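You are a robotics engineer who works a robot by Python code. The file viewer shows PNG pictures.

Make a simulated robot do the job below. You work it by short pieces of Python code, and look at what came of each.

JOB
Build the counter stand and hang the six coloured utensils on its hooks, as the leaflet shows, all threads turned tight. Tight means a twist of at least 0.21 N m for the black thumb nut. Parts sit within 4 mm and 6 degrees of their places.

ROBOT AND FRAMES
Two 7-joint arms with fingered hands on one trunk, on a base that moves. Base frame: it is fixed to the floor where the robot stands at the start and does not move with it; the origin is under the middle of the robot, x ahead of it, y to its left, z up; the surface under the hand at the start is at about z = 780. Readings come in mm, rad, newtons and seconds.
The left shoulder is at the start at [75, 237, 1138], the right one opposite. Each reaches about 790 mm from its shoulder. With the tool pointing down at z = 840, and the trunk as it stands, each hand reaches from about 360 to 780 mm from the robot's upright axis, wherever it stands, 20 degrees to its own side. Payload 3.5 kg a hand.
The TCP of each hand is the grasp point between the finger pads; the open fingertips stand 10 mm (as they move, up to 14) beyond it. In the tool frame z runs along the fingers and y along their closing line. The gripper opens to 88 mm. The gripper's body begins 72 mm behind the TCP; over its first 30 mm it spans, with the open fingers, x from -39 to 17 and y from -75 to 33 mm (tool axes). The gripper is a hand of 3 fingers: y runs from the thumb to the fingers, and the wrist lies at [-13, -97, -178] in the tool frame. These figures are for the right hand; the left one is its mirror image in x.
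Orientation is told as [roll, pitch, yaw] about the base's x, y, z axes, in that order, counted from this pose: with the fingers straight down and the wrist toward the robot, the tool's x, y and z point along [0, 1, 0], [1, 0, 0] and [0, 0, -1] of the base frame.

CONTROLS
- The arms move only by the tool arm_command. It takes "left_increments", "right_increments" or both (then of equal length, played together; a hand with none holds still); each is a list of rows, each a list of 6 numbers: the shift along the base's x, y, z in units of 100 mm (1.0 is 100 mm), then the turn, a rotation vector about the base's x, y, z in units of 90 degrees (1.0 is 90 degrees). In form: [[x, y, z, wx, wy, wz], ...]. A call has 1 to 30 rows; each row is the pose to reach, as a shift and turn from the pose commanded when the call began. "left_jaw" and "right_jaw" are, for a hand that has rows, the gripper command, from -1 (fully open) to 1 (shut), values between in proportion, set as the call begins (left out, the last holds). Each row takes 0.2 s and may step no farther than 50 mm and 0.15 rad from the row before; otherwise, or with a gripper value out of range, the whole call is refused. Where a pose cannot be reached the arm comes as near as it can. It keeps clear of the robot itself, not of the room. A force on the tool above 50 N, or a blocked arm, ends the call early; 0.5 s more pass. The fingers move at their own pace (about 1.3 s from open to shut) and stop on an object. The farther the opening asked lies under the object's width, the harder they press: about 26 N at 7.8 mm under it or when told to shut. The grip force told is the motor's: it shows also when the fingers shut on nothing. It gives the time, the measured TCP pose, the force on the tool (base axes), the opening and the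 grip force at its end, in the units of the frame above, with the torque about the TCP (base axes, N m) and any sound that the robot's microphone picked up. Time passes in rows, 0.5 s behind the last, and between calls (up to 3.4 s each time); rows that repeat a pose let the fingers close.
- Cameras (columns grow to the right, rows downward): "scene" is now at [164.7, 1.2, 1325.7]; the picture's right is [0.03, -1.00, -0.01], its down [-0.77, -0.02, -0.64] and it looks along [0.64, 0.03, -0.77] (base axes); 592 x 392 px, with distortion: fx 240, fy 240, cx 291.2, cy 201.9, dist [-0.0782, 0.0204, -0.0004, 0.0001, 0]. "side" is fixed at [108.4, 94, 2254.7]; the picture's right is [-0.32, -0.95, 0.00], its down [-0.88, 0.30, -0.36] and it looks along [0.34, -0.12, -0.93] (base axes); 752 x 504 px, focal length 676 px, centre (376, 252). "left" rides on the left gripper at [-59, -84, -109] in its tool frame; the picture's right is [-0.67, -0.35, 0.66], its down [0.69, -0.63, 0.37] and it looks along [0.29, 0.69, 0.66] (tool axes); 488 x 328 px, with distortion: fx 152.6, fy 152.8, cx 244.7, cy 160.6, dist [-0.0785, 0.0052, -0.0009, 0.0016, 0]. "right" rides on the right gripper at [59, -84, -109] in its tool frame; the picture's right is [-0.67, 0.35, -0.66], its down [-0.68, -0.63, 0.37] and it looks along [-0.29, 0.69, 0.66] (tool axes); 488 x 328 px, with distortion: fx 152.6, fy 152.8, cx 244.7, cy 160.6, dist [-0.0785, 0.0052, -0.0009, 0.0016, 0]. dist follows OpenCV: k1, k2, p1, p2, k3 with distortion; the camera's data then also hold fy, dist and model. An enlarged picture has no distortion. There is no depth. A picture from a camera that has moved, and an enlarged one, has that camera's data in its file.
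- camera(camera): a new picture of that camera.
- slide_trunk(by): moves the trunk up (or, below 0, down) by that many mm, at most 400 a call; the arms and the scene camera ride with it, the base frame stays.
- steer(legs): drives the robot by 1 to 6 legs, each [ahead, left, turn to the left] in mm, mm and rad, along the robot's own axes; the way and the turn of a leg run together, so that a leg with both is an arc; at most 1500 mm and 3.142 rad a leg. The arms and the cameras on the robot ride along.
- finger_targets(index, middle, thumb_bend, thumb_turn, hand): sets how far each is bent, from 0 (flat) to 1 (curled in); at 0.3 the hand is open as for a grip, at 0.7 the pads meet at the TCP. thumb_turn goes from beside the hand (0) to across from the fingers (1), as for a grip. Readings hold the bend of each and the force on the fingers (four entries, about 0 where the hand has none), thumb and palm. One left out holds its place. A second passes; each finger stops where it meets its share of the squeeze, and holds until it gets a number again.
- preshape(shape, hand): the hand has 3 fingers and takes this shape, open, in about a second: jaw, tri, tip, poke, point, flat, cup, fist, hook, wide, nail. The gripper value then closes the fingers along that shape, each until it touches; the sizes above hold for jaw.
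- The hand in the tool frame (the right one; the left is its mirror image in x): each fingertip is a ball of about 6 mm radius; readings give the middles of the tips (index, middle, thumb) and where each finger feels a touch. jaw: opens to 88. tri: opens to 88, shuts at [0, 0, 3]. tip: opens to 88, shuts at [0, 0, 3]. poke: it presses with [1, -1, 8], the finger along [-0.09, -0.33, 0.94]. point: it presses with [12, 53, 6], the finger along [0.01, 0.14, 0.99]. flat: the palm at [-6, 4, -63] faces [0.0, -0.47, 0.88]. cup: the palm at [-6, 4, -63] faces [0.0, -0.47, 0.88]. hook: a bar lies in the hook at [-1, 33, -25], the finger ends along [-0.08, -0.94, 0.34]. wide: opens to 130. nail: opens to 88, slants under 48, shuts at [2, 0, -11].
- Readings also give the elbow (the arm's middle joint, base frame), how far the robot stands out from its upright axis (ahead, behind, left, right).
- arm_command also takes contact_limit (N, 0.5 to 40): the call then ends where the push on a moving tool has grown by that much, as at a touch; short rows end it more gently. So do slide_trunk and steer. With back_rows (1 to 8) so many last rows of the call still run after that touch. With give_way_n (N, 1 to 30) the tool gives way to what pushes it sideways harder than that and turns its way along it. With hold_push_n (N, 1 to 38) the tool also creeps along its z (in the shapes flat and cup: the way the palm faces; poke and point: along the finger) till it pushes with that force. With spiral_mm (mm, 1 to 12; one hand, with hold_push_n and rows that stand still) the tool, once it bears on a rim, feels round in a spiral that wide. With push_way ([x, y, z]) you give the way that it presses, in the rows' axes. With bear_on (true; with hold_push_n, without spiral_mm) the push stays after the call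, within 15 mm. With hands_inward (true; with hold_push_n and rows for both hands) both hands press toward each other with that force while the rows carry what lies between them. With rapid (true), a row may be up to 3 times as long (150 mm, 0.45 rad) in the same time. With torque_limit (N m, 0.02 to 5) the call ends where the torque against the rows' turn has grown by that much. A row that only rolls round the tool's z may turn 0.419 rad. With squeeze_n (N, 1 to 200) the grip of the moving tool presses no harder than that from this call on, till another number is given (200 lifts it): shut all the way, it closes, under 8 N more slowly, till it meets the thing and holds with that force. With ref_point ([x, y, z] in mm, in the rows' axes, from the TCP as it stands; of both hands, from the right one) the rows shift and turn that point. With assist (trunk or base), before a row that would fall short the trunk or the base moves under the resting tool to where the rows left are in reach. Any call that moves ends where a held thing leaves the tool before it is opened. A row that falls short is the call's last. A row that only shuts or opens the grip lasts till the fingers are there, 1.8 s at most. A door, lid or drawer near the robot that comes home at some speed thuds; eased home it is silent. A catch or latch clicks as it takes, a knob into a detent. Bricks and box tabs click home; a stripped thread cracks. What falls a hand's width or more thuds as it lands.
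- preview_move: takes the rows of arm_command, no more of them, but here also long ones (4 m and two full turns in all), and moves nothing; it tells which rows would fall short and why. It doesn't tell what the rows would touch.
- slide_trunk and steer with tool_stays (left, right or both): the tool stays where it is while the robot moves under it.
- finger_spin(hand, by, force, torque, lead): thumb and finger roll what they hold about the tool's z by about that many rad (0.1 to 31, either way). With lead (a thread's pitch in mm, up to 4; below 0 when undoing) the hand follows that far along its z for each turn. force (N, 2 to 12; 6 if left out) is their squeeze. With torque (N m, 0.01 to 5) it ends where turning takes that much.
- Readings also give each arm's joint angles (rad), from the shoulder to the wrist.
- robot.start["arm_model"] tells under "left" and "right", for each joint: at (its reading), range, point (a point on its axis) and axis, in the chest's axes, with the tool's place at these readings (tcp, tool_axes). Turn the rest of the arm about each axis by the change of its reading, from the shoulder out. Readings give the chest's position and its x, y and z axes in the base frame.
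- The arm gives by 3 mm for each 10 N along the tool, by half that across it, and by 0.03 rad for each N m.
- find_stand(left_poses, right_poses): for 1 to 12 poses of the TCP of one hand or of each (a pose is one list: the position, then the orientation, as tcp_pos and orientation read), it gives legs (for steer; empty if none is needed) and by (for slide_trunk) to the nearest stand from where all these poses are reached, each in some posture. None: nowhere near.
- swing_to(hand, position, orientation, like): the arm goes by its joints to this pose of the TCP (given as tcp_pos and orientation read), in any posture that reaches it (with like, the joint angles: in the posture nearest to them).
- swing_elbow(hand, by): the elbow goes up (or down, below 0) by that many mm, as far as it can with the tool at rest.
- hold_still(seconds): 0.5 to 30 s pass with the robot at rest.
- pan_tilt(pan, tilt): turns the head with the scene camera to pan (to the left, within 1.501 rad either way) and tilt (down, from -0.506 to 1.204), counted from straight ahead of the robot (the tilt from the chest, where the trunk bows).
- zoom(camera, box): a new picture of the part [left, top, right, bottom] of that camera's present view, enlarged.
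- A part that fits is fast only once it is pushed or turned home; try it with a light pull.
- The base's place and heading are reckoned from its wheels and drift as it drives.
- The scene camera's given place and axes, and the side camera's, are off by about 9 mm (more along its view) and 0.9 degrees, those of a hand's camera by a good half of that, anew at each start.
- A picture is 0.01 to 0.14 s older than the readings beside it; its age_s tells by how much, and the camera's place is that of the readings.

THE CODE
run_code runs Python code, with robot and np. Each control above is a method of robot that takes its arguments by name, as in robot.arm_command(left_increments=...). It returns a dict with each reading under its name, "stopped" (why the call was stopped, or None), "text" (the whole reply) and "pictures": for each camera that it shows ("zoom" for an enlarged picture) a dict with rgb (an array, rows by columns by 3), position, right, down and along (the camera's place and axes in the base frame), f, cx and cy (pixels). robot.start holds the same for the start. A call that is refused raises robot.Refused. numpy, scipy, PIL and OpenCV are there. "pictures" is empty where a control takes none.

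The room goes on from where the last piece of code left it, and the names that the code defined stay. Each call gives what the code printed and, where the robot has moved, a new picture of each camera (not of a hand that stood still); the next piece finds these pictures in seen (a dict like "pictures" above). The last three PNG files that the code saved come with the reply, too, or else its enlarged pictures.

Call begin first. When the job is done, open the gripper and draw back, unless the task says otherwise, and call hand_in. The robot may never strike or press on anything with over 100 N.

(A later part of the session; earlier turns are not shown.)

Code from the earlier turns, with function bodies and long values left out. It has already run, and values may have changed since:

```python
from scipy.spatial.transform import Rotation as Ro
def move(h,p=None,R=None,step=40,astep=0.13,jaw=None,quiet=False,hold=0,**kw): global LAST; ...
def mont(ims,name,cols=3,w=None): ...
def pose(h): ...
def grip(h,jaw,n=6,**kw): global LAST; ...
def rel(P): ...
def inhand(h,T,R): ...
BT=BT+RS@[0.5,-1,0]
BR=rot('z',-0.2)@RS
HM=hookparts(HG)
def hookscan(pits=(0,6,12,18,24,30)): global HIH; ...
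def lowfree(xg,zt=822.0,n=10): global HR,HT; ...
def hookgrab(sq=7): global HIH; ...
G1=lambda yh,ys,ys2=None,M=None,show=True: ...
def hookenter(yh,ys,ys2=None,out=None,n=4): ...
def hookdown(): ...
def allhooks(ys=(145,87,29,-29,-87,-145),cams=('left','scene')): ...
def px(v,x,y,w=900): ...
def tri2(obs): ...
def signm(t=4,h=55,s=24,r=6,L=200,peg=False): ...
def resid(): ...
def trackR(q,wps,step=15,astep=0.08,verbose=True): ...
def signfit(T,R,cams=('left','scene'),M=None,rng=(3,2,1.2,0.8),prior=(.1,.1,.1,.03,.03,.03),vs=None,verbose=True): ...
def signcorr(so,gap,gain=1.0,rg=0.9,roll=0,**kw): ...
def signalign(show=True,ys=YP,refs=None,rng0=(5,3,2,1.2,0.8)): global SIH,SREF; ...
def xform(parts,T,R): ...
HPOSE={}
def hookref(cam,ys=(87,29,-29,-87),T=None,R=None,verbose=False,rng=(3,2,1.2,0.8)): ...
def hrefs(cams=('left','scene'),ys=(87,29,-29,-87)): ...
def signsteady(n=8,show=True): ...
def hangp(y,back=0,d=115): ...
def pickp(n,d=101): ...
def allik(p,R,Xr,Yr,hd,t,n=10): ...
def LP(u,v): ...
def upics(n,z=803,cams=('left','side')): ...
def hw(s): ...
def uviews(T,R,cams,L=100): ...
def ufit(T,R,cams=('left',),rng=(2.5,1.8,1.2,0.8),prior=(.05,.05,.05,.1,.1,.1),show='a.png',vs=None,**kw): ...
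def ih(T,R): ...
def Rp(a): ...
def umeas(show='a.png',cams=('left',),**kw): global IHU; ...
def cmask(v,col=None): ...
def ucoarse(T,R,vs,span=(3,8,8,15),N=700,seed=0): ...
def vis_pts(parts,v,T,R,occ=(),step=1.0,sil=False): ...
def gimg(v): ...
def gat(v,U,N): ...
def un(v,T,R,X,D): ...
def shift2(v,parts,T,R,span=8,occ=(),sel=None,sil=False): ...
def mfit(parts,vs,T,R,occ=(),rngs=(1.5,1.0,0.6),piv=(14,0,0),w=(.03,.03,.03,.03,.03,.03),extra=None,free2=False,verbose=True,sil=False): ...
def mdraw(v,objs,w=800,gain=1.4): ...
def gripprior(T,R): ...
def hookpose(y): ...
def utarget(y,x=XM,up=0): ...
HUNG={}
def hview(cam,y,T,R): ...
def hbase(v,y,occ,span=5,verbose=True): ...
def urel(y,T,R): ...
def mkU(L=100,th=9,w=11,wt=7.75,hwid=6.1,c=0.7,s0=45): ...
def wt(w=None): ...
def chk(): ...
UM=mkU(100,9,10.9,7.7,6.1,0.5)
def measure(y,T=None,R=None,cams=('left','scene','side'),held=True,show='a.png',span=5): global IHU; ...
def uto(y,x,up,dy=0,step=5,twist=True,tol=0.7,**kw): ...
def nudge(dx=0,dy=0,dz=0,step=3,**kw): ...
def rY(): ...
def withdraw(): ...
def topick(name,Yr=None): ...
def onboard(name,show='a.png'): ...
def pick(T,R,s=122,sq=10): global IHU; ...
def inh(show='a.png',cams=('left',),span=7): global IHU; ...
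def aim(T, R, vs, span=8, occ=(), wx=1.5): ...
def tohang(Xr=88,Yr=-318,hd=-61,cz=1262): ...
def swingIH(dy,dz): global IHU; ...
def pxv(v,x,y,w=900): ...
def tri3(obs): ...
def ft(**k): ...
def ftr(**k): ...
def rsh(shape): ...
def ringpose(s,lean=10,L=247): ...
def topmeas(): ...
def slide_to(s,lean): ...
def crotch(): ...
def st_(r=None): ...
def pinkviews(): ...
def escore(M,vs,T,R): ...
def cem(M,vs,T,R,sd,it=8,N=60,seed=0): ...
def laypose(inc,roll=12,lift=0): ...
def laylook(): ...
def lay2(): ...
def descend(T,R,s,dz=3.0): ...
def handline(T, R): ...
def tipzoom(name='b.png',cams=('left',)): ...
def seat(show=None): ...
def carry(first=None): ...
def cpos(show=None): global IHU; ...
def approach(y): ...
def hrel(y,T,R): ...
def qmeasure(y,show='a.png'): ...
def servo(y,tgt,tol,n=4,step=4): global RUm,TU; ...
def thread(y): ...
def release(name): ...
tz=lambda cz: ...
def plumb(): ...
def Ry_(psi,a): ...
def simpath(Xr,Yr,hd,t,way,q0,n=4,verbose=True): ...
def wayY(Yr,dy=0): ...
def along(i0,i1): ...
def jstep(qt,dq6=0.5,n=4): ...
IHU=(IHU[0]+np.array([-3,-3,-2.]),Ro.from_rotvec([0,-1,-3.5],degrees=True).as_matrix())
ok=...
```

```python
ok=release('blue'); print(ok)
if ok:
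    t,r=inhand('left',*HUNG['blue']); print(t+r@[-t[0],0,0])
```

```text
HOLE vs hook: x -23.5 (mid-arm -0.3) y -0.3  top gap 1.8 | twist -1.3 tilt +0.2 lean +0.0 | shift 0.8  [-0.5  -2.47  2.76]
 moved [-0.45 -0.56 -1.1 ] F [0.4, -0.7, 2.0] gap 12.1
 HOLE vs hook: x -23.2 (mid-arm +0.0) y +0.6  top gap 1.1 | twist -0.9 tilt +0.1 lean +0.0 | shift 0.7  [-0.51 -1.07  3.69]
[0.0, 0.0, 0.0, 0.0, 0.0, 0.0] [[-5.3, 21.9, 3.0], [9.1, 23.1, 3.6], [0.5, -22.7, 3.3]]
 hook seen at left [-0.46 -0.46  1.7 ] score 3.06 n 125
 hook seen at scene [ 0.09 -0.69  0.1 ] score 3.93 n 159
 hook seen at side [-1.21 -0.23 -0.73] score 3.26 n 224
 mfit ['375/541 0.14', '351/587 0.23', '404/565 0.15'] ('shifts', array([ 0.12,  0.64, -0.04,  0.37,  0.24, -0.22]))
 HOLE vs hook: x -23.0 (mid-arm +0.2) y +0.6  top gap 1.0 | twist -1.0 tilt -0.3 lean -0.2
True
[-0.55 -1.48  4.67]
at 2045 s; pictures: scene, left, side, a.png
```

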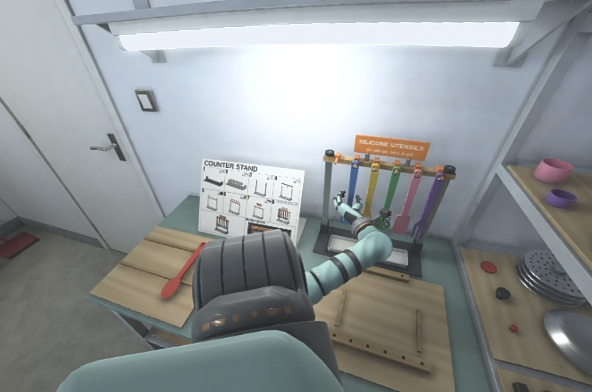

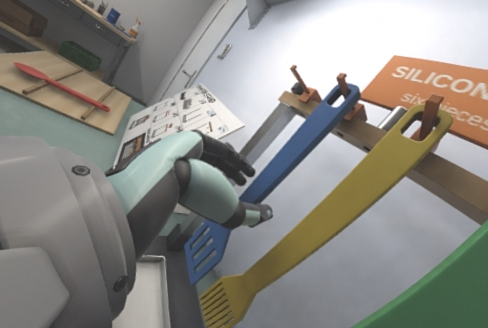

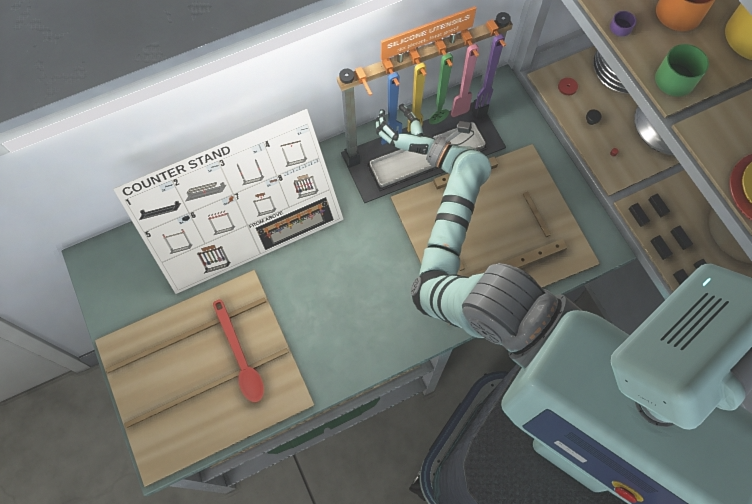

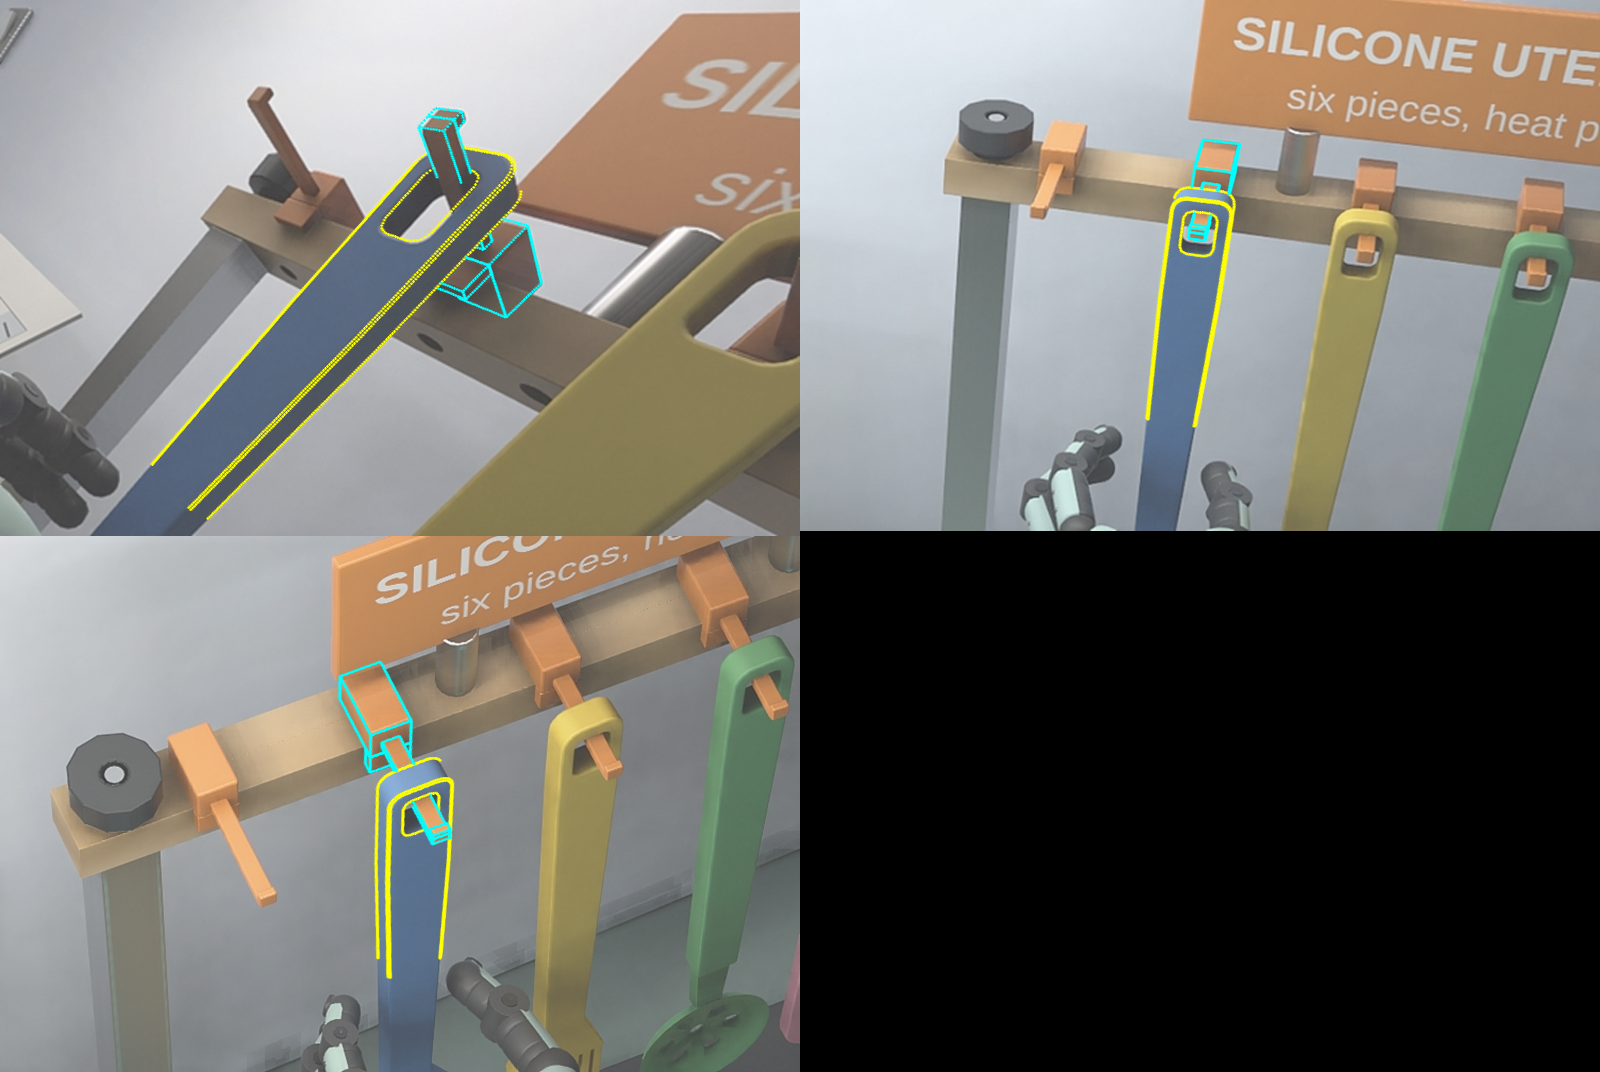

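```python
nudge(0,-1,0); withdraw(); topick('red'); TB_,RB_=onboard('red')
```

```text
moved [-0.42 -0.26  0.5 ] F [-0.1, 0.1, 0.7] gap 32.1
 moved [-30.9    0.15  -1.7 ] F [-0.1, -0.1, -0.2] gap 32.1
 moved [-69.31  -0.66   2.4 ] F [-0.7, 0.8, 0.6] gap 32.1
left: p=[ 722.01 -199.98 1008.1 ] rpy=[-89.9    0.    93.86] F=[ 0.1 -0.4  0.1] T=[0.0, 0.03, 0.03] gap=32.1 grip=0.1 el=[ 354. -103.  969.] q=[-0.22, 0.21, 0.17, 1.98, 1.24, 1.87, -0.79]
robot [  60.65 -203.5   -53.68] None [306.0, 262.0, 577.0, 467.0]
 table frame [  37.22 -209.06] -60.17517122530099
register n 70 WT [  8.42  -5.23 -17.34] nuis [ 0.    0.    0.   -0.49 -0.47  0.68] res 0.04
left: p=[ 602.38    4.37 1018.7 ] rpy=[-44.92   0.06  95.32] F=[ 0.1 -1.1 -0.4] T=[0.01, 0.02, -0.01] gap=32.1 grip=0.0 el=[ 261.   56. 1043.] q=[-0.41, 0.22, 0.41, 2.33, 1.7, 2.3, -1.73]
left: p=[561.61 191.51 950.4 ] rpy=[-15.01  -0.17  96.18] F=[-0.4  0.6  0.3] T=[0.0, -0.02, 0.0] gap=32.1 grip=0.0 el=[ 234.  139. 1103.] q=[-0.68, 0.33, 0.82, 2.02, 2.45, 2.11, -1.95]
left: p=[531.7  271.54 862.9 ] rpy=[ 0.06  0.17 96.81] F=[ 0.4  0.  -0.7] T=[0.01, -0.01, 0.01] gap=31.4 grip=0.0 el=[ 249.  125. 1087.] q=[-0.6, 0.33, 0.93, 1.57, 2.6, 1.84, -2.09]
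  seen left [-0.13 -0.31  0.39] 2.75
  seen side [ 0.51 -0.42  0.11] 3.20
 mfit ['307/567 0.19'] 
 end [649.09 284.08 801.27] yaw 96.38270688548405  vs first guess [ 0.38 -0.52 -0.27]
at 2060 s; pictures: scene, right, left, side, a.png
```

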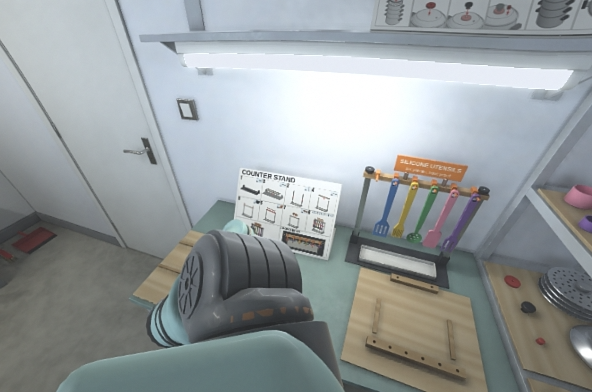

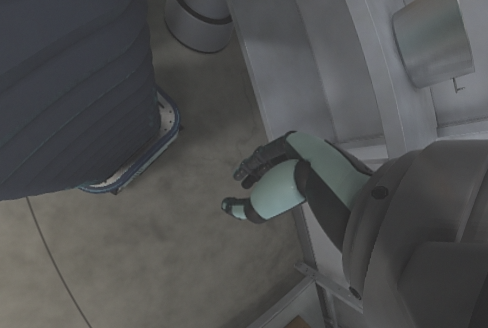

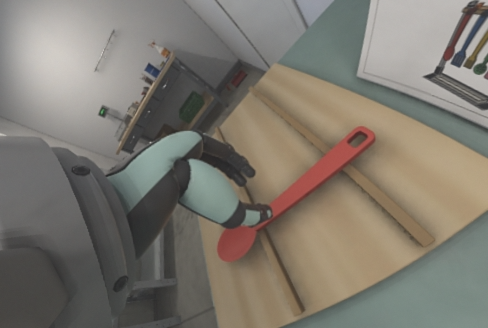

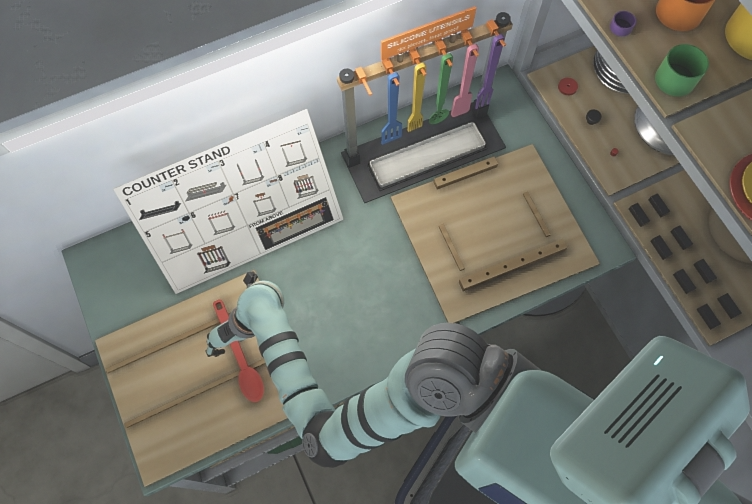

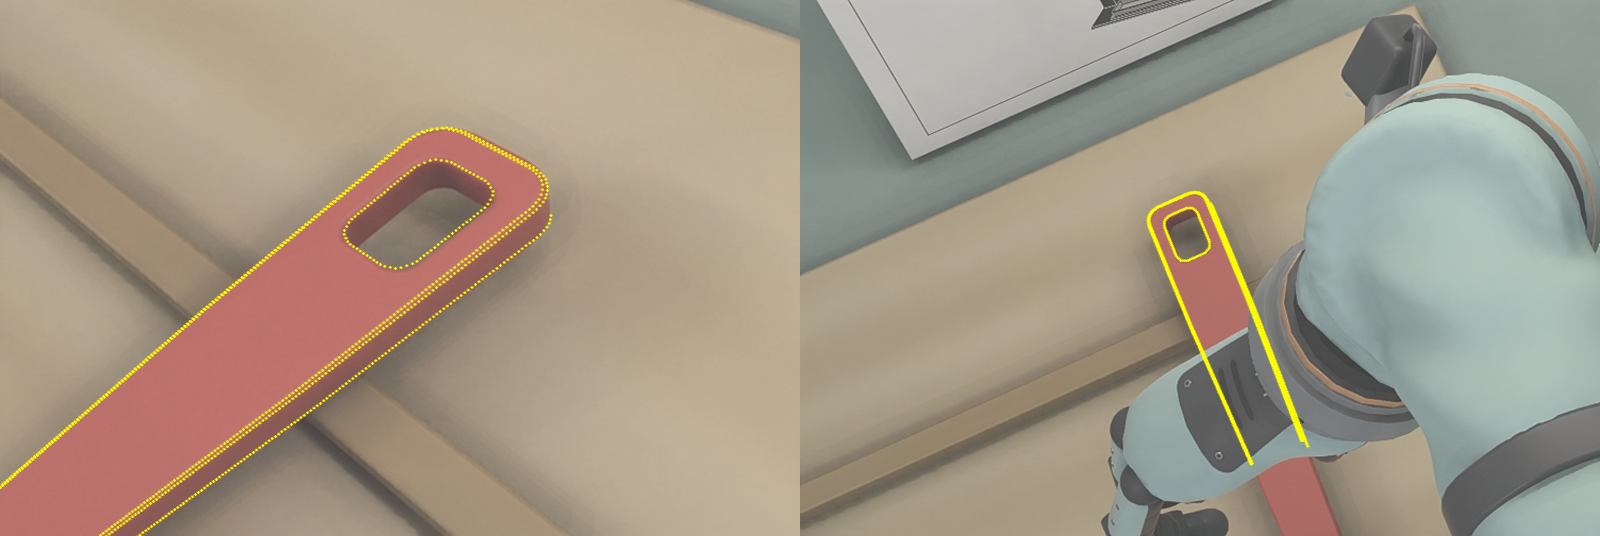

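```python
ok=descend(TB_,RB_,118,dz=3.6); print(ok); Tn,Rn,v=handline(TB_,RB_); mont([mdraw(v,[(UM,Tn,Rn,(255,255,0))]),mdraw(v,[(UM,TB_,RB_,(0,255,255))])],'a.png',2)
```

```text
error in tool axes [ 0.74 -0.74  0.25] [0.0, 0.0, 0.0, 0.0, 0.0, 0.0] [[-4.4, 20.5, 3.7], [9.0, 20.5, 3.3], [-0.2, -21.9, 2.8]] [-0.489, 0.302, 0.934, 1.356, 2.588, 1.616, -1.991]
True
 mfit ['427/567 0.11'] 
 handle at the grip (tool y,z): [0.41 4.38]  end [-119.08   -2.56    1.82]
at 2065 s; pictures: scene, left, side, a.png
```

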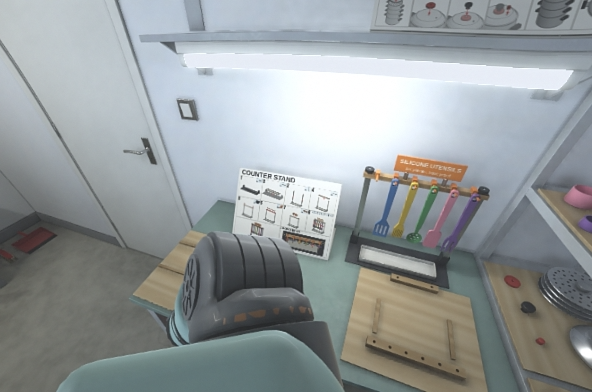

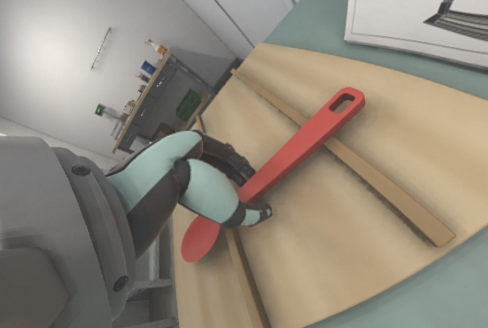

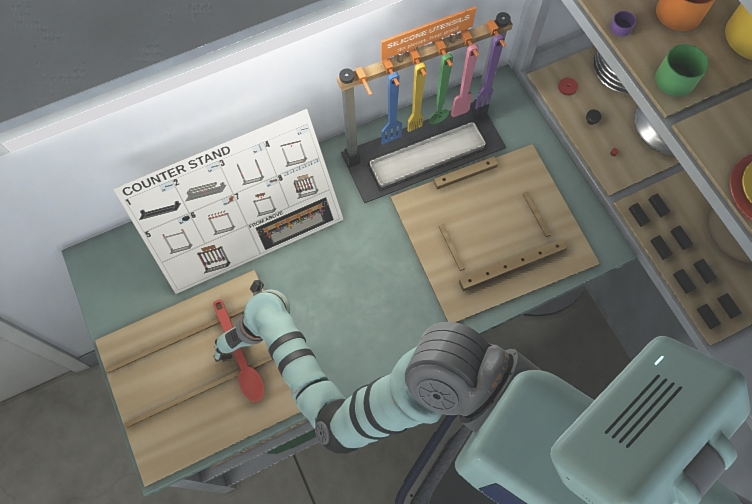

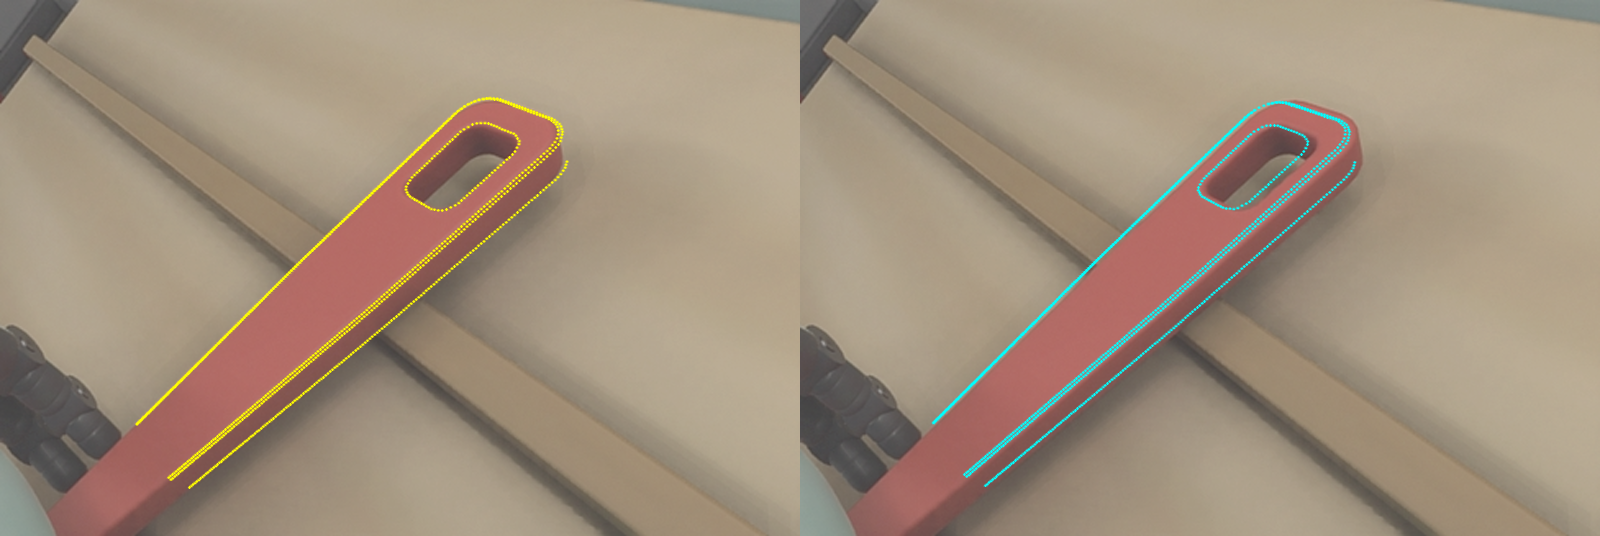

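```python
grip('left',1,n=8,squeeze_n=8)
IHU=inhand('left',Tn,Rn); T,R=inh(span=7,show=None); cpos()
p,Q=pose('left'); move('left',p+[0,0,10],Q,step=4,quiet=True); T,R=inh(span=9); cpos()
```

```text
left: p=[531.07 270.15 804.8 ] rpy=[ 0.11 -0.06 96.75] F=[ 0.5  0.  -0.2] T=[0.0, 0.04, 0.01] gap=13.4 grip=7.6 el=[ 267.   99. 1070.] q=[-0.49, 0.3, 0.93, 1.36, 2.59, 1.62, -1.99]
   tips [[-5.5, 12.7, 2.6], [8.5, 12.5, 2.7], [-0.7, -13.9, 2.4]] ff [5.5, 2.6, 0.0, 0.0, 7.9, 0.1] [('left_touch', [[-4.8, 9.3, 3.3], [9.1, 9.2, 3.7], [0.1, -9.8, 2.5]])]
 aim [-0.75 -0.82  0.57]
 mfit ['438/567 0.10'] 
 in hand: end [-119.25   -4.48    0.79] rot [-1.5  -1.04  1.47]  at grip [-0.06 -1.39  2.92]
 c grip 3.01  c end 4.21  x -119.2  mid y -0.3 ff [5.5, 2.6] gap 13.4
 aim [-2.25  3.31 -2.25]
 mfit ['441/567 0.10'] 
 in hand: end [-118.64   -4.86   -6.33] rot [-1.39 -3.46  1.63]  at grip [-0.26 -1.41  0.79]
 c grip 1.75  c end 0.08  x -118.6  mid y 0.3 ff [5.6, 2.3] gap 13.3
at 2069 s; pictures: scene, left, side, a.png
```

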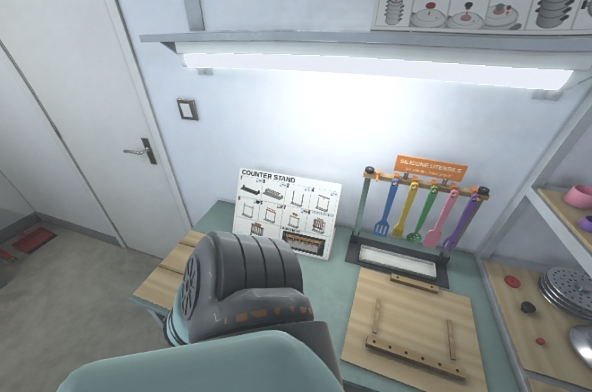

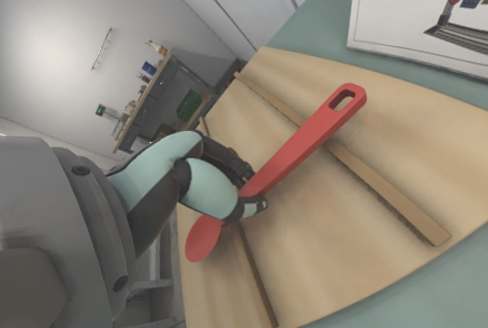

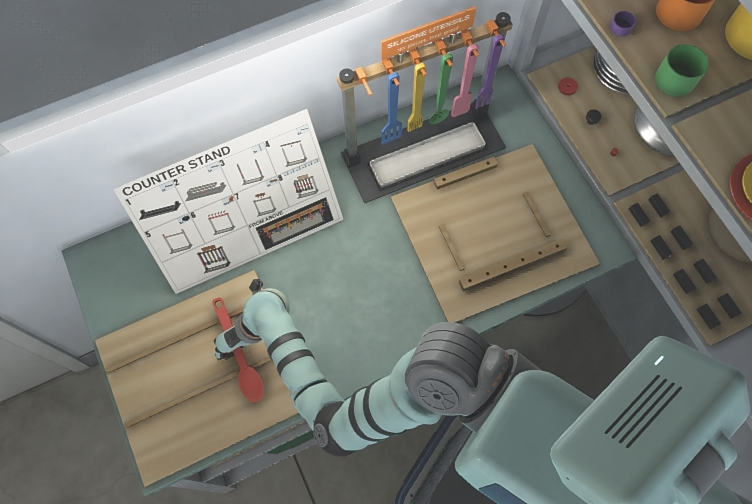

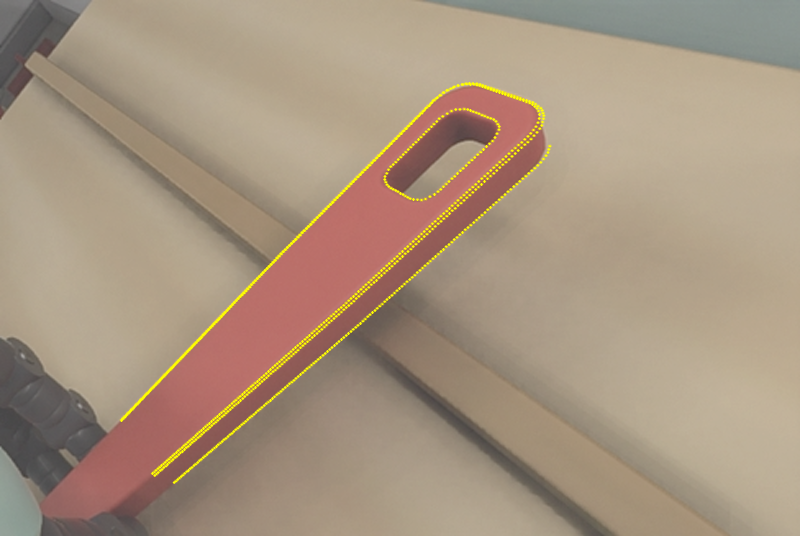

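```python
def seat(show=None):
    T,R=inh(show=show,span=7); t,r=IHU; a=Ro.from_matrix(r).as_rotvec(degrees=True); c=cpos()
    return c[0]>-0.7 and abs(a[1])<9
ok=carry(); print(ok); T,R=inh()
```

```text
aim [ 1.5   0.41 -0.29]
 mfit ['437/567 0.09'] 
 in hand: end [-118.04   -3.78   -5.45] rot [-1.49 -3.15  1.43]  at grip [-0.21 -0.75  0.99]
 c grip 1.33  c end -0.20  x -118.0  mid y 0.0 ff [5.4, 2.4] gap 13.3
left: p=[561.52 191.61 950.5 ] rpy=[-19.71   0.17  96.18] F=[-0.4  0.3 -0.5] T=[-0.02, 0.03, -0.01] gap=13.5 grip=8.6 el=[ 216.  111. 1076.] q=[-0.63, 0.21, 0.89, 2.06, 2.43, 1.98, -1.94]
 aim [ 3.    0.81 -0.58]
 mfit ['448/566 0.10'] 
 in hand: end [-117.14   -0.33   -2.17] rot [-1.78 -1.43 -0.32]  at grip [-0.04 -0.93  0.77]
 c grip 1.30  c end -0.97  x -117.1  mid y -0.8 ff [5.0, 2.9] gap 13.5
left: p=[613.71   6.48 999.9 ] rpy=[-50.31  -0.29  95.21] F=[-0.3  0.  -0.6] T=[0.01, 0.0, -0.01] gap=13.4 grip=8.6 el=[ 253.   61. 1048.] q=[-0.44, 0.22, 0.36, 2.23, 1.76, 2.09, -1.45]
 aim [-0.75  0.    0.  ]
 mfit ['429/566 0.10'] 
 in hand: end [-118.5    -0.01   -1.92] rot [-0.66 -2.17 -0.37]  at grip [-0.09 -0.74  2.58]
 c grip 2.29  c end -1.10  x -118.5  mid y -0.2 ff [4.9, 2.8] gap 13.4
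left: p=[ 665.58  -93.74 1039.2 ] rpy=[-89.95   0.29  94.06] F=[-0.1 -0.9 -0.5] T=[-0.02, -0.02, 0.02] gap=13.4 grip=7.8 el=[ 301.    6. 1031.] q=[-0.22, 0.25, 0.09, 1.87, 1.23, 1.92, -0.71]
 aim [-2.25 -2.82  2.07]
 mfit ['423/565 0.09'] 
 in hand: end [-118.6    -6.75   -4.1 ] rot [ 2.52 -2.18  2.47]  at grip [-0.2  -1.73  0.53]
 c grip 1.85  c end 3.10  x -118.6  mid y 0.0 ff [4.6, 2.8] gap 13.4
True
 aim [0. 0. 0.]
 mfit ['421/565 0.10'] 
 in hand: end [-118.47   -6.92   -4.34] rot [ 2.8  -2.31  2.57]  at grip [-0.22 -1.73  0.56]
at 2076 s; pictures: scene, left, side, a.png
```

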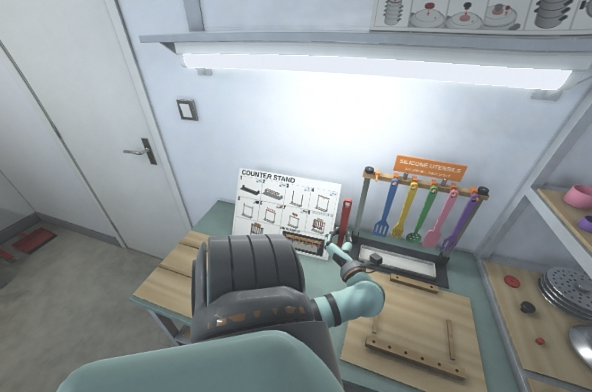

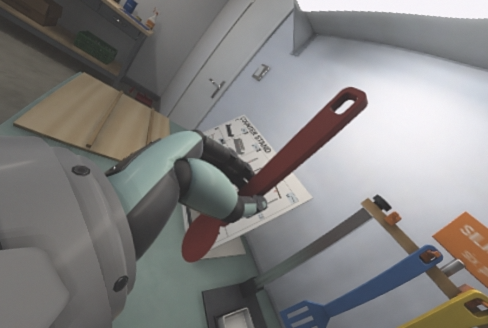

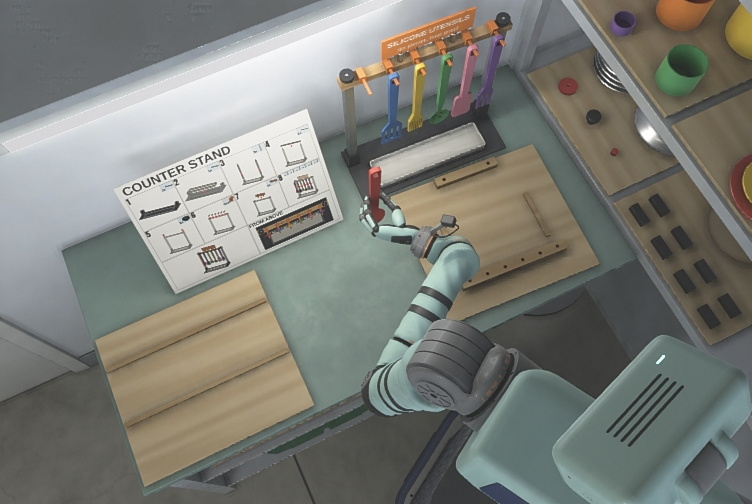

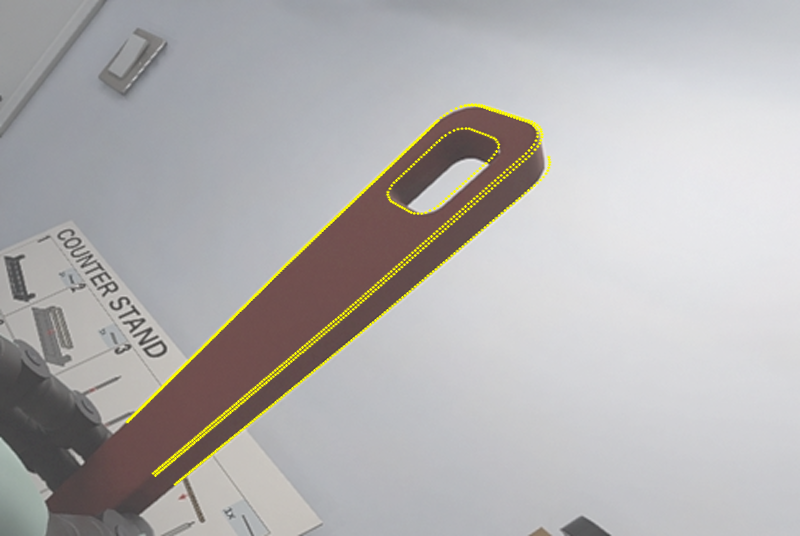

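```python
tohang(); T,R=inh(span=7,show=None); cpos(); T,R=inh(cams=('left','scene','side'),span=5)
```

```text
robot [ 126.77 -308.83  -54.28] None [316.0, 262.0, 568.0, 467.0]
 table frame [  91.   -321.19] -60.778704995408525
register n 74 WT [  8.31  -6.61 -17.27] nuis [ 0.    0.06  0.36 -0.54 -0.56  0.88] res 0.03
left: p=[ 729.9 -204.4  985.3] rpy=[-90.13   0.29  93.32] F=[ 0.  -0.8  0.7] T=[-0.01, -0.05, 0.01] gap=13.8 grip=8.0 el=[ 321. -146.  959.] q=[-0.17, 0.02, 0.29, 1.9, 1.22, 1.59, -0.62]
 aim [ 1.5   4.69 -3.74]
 mfit ['397/564 0.12'] 
 in hand: end [-119.33    1.51   -4.11] rot [ 2.74 -1.7  -0.88]  at grip [-0.07 -0.4  -0.6 ]
 c grip 0.19  c end -3.67  x -119.3  mid y -0.3 ff [5.4, 2.1] gap 13.8
 aim [1.5  1.29 1.53]
 mfit ['396/563 0.11', '381/585 0.18', '445/601 0.15'] ('shifts', array([ 0.59,  0.09,  0.06,  0.95, -0.16,  1.16]))
 in hand: end [-119.98    3.48   -2.5 ] rot [ 1.76 -0.37 -2.09]  at grip [-0.08 -0.92 -1.8 ]
at 2080 s; pictures: scene, right, left, side, a.png
```

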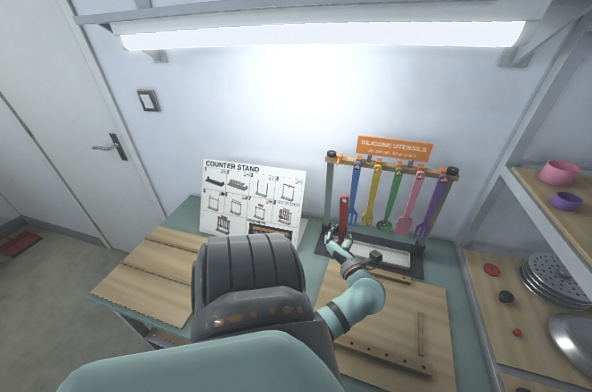

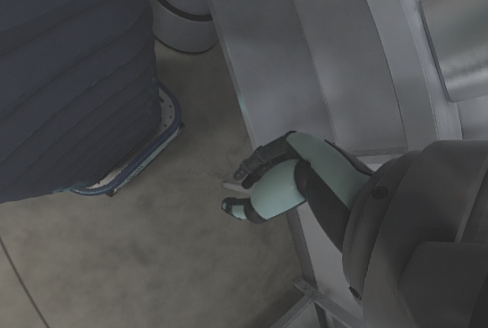

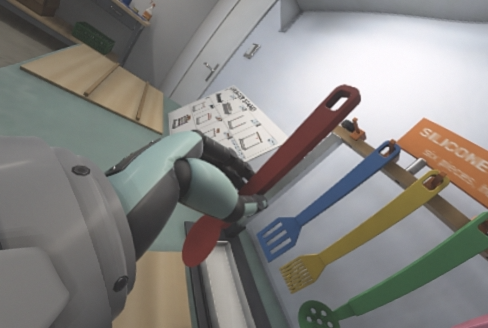

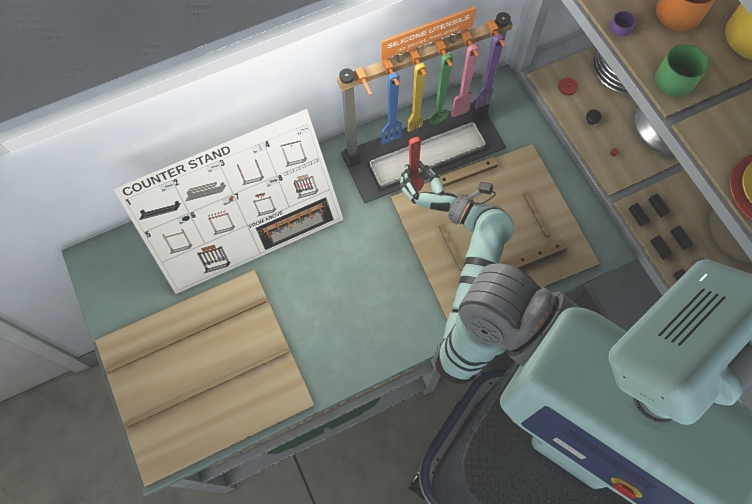

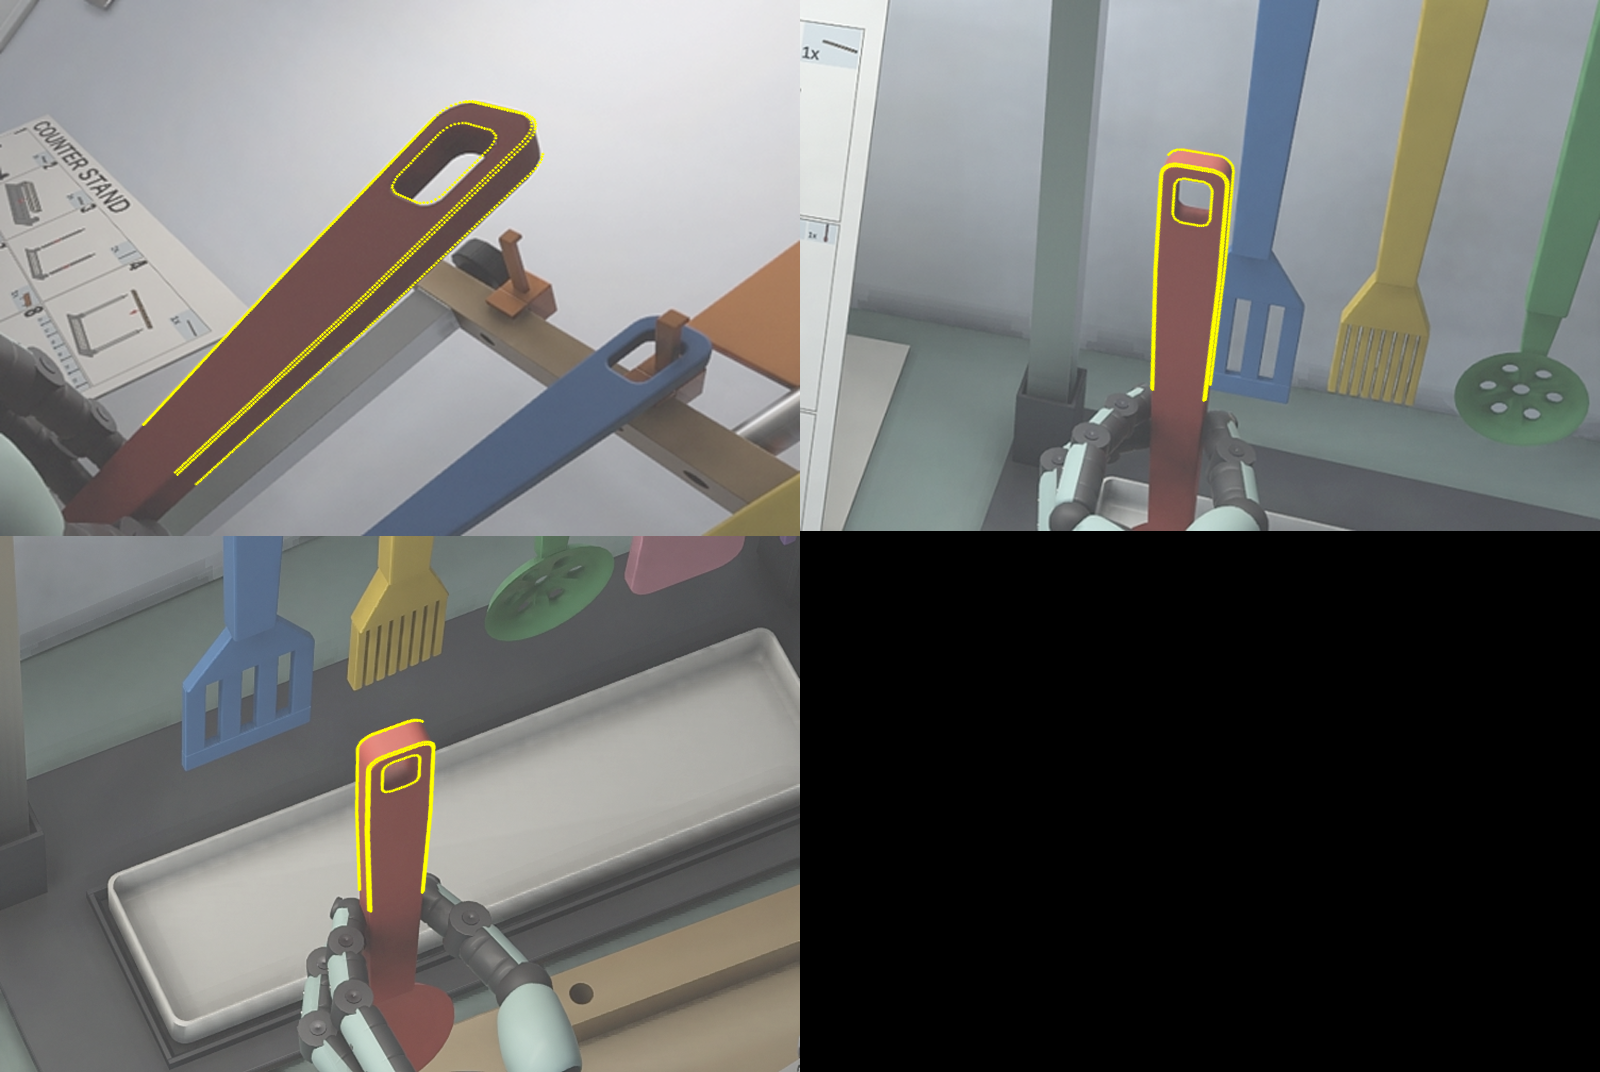

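```python
ok=approach(145); print(ok)
if ok:
    T,R=inh(cams=('left','scene','side'),span=5,show=None); T,R,vs=measure(145)
    Th,Rh=hookpose(145); Tn,Rn=mfit(HM,vs,Th,Rh,[(UM[:1],T,R,3)],rngs=(0.9,0.6),piv=(-20,0,5),w=(.1,.1,.1,.03,.03,.03),free2=True)
    print('hook 145',BR.T@(Tn-BT),Ro.from_matrix(BR.T@Rn).as_rotvec(degrees=True))
```

```text
every row is in reach
left: p=[ 768.1  -152.95 1021.5 ] rpy=[-89.38  -2.12  95.67] F=[-0.2 -1.   0.8] T=[0.02, 0.0, -0.01] gap=13.4 grip=8.3 el=[369. -98. 977.] q=[-0.2, 0.24, 0.34, 1.94, 1.39, 1.7, -0.76]
 c grip -0.83  c end -2.66  x -118.2  mid y -0.2 ff [4.9, 2.6] gap 13.4
 c grip 0.43  c end -1.45  x -121.1  mid y -0.3 ff [5.0, 2.6] gap 13.4
True
 aim [ 2.25 -1.94  1.58]
 mfit ['407/563 0.12', '314/585 0.18', '448/601 0.15'] ('shifts', array([ 0.33,  0.12, -0.3 ,  0.69, -0.9 ,  1.31]))
 in hand: end [-117.44    0.91   -1.82] rot [ 1.7  -0.8  -0.53]  at grip [-0.02 -0.21 -0.19]
 hook seen at left [-0.07 -0.93  1.96] score 3.20 n 278
 hook seen at scene [ 0.06 -0.78 -0.1 ] score 3.94 n 308
 hook seen at side [-1.11 -0.14 -0.7 ] score 3.42 n 313
 mfit ['418/563 0.10', '310/585 0.19', '445/601 0.14'] ('shifts', array([-0.66,  0.85, -0.38, -0.08, -0.74, -0.63]))
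 in hand: end [-116.45    1.6    -1.67] rot [ 1.79 -0.79 -0.52]  at grip [-0.02  0.51 -0.07]
 HOLE vs hook: x -80.2 (mid-arm -57.0) y -2.2  top gap 4.7 | twist -0.1 tilt -0.7 lean +1.7
 mfit ['190/327 0.19', '214/329 0.20', '227/329 0.19'] ('shifts', array([ 0.75, -0.84,  0.35,  0.34,  1.32,  0.78]))
hook 145 [-10.76 145.6   -0.03] [-0.48 -0.55 -0.04]
at 2083 s; pictures: scene, left, side, a.png
```

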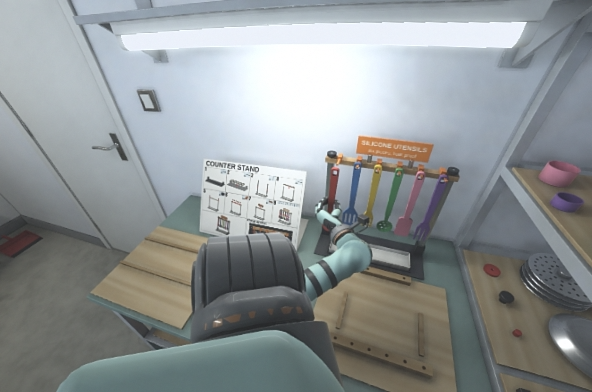

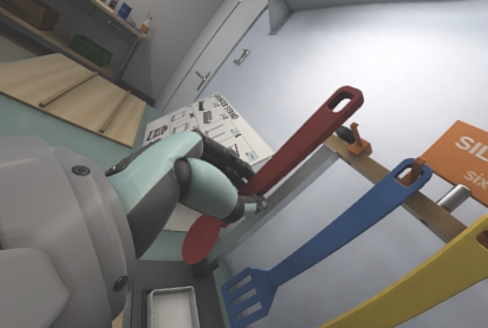

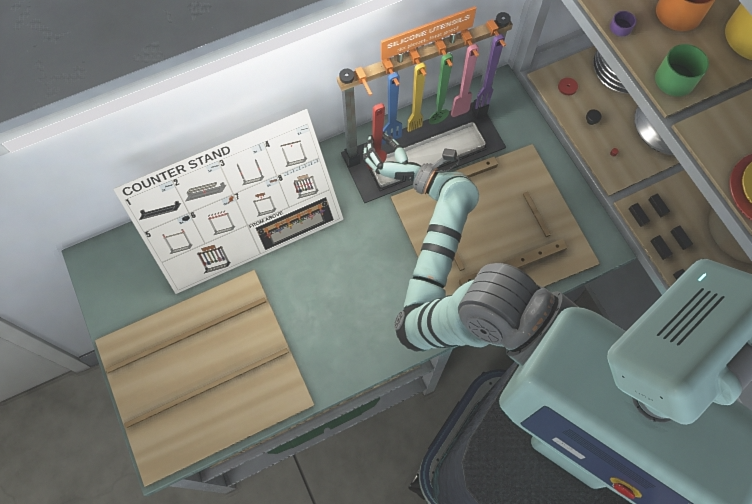

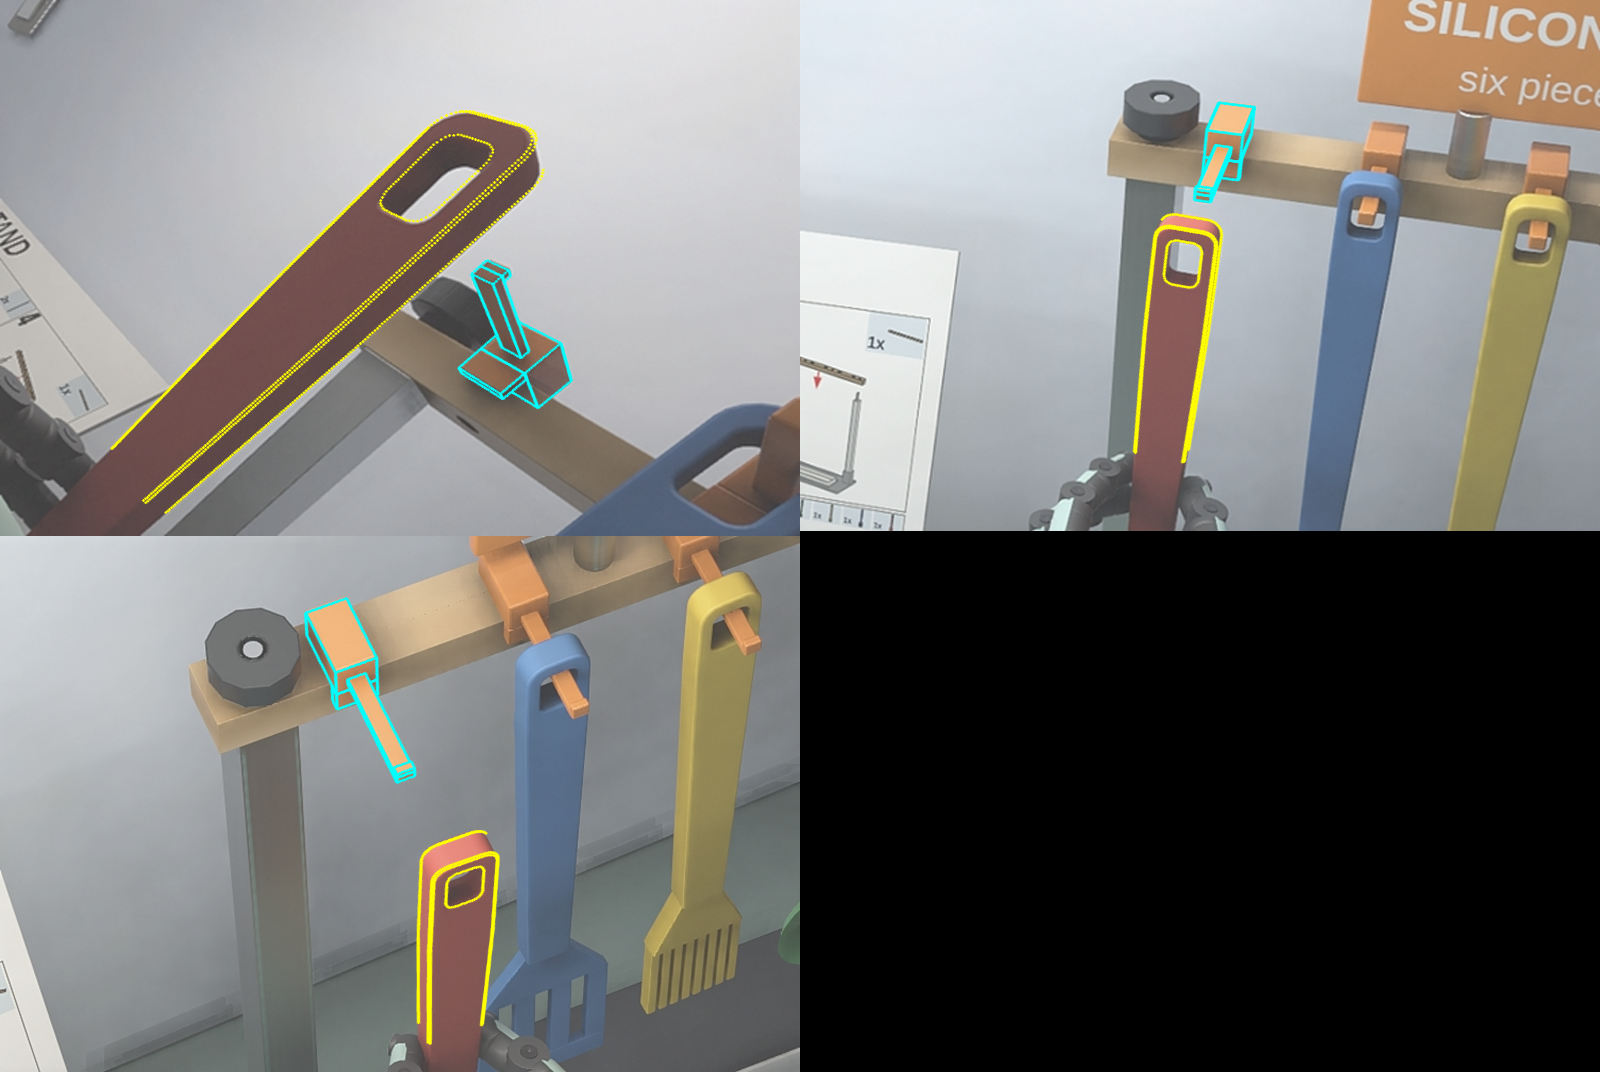

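```python
plumb(); ok=servo(145,(-50,0,8),(2.5,1.4,2.0)); print(ok)
if ok: ok=thread(145); print(ok)
cpos()
```

```text
plumb: tcp shift [-1.28 -3.1  -0.04]
 HOLE vs hook: x -81.3 (mid-arm -58.1) y -7.6  top gap 4.9 | twist +0.1 tilt -0.5 lean +2.6 | shift 1.1  [-0.14  0.11  0.95]
 doubtful fit
False
 c grip 0.48  c end 2.38  x -117.4  mid y 0.5 ff [4.6, 2.8] gap 13.3
at 2084 s; pictures: scene, left, side, a.png
```

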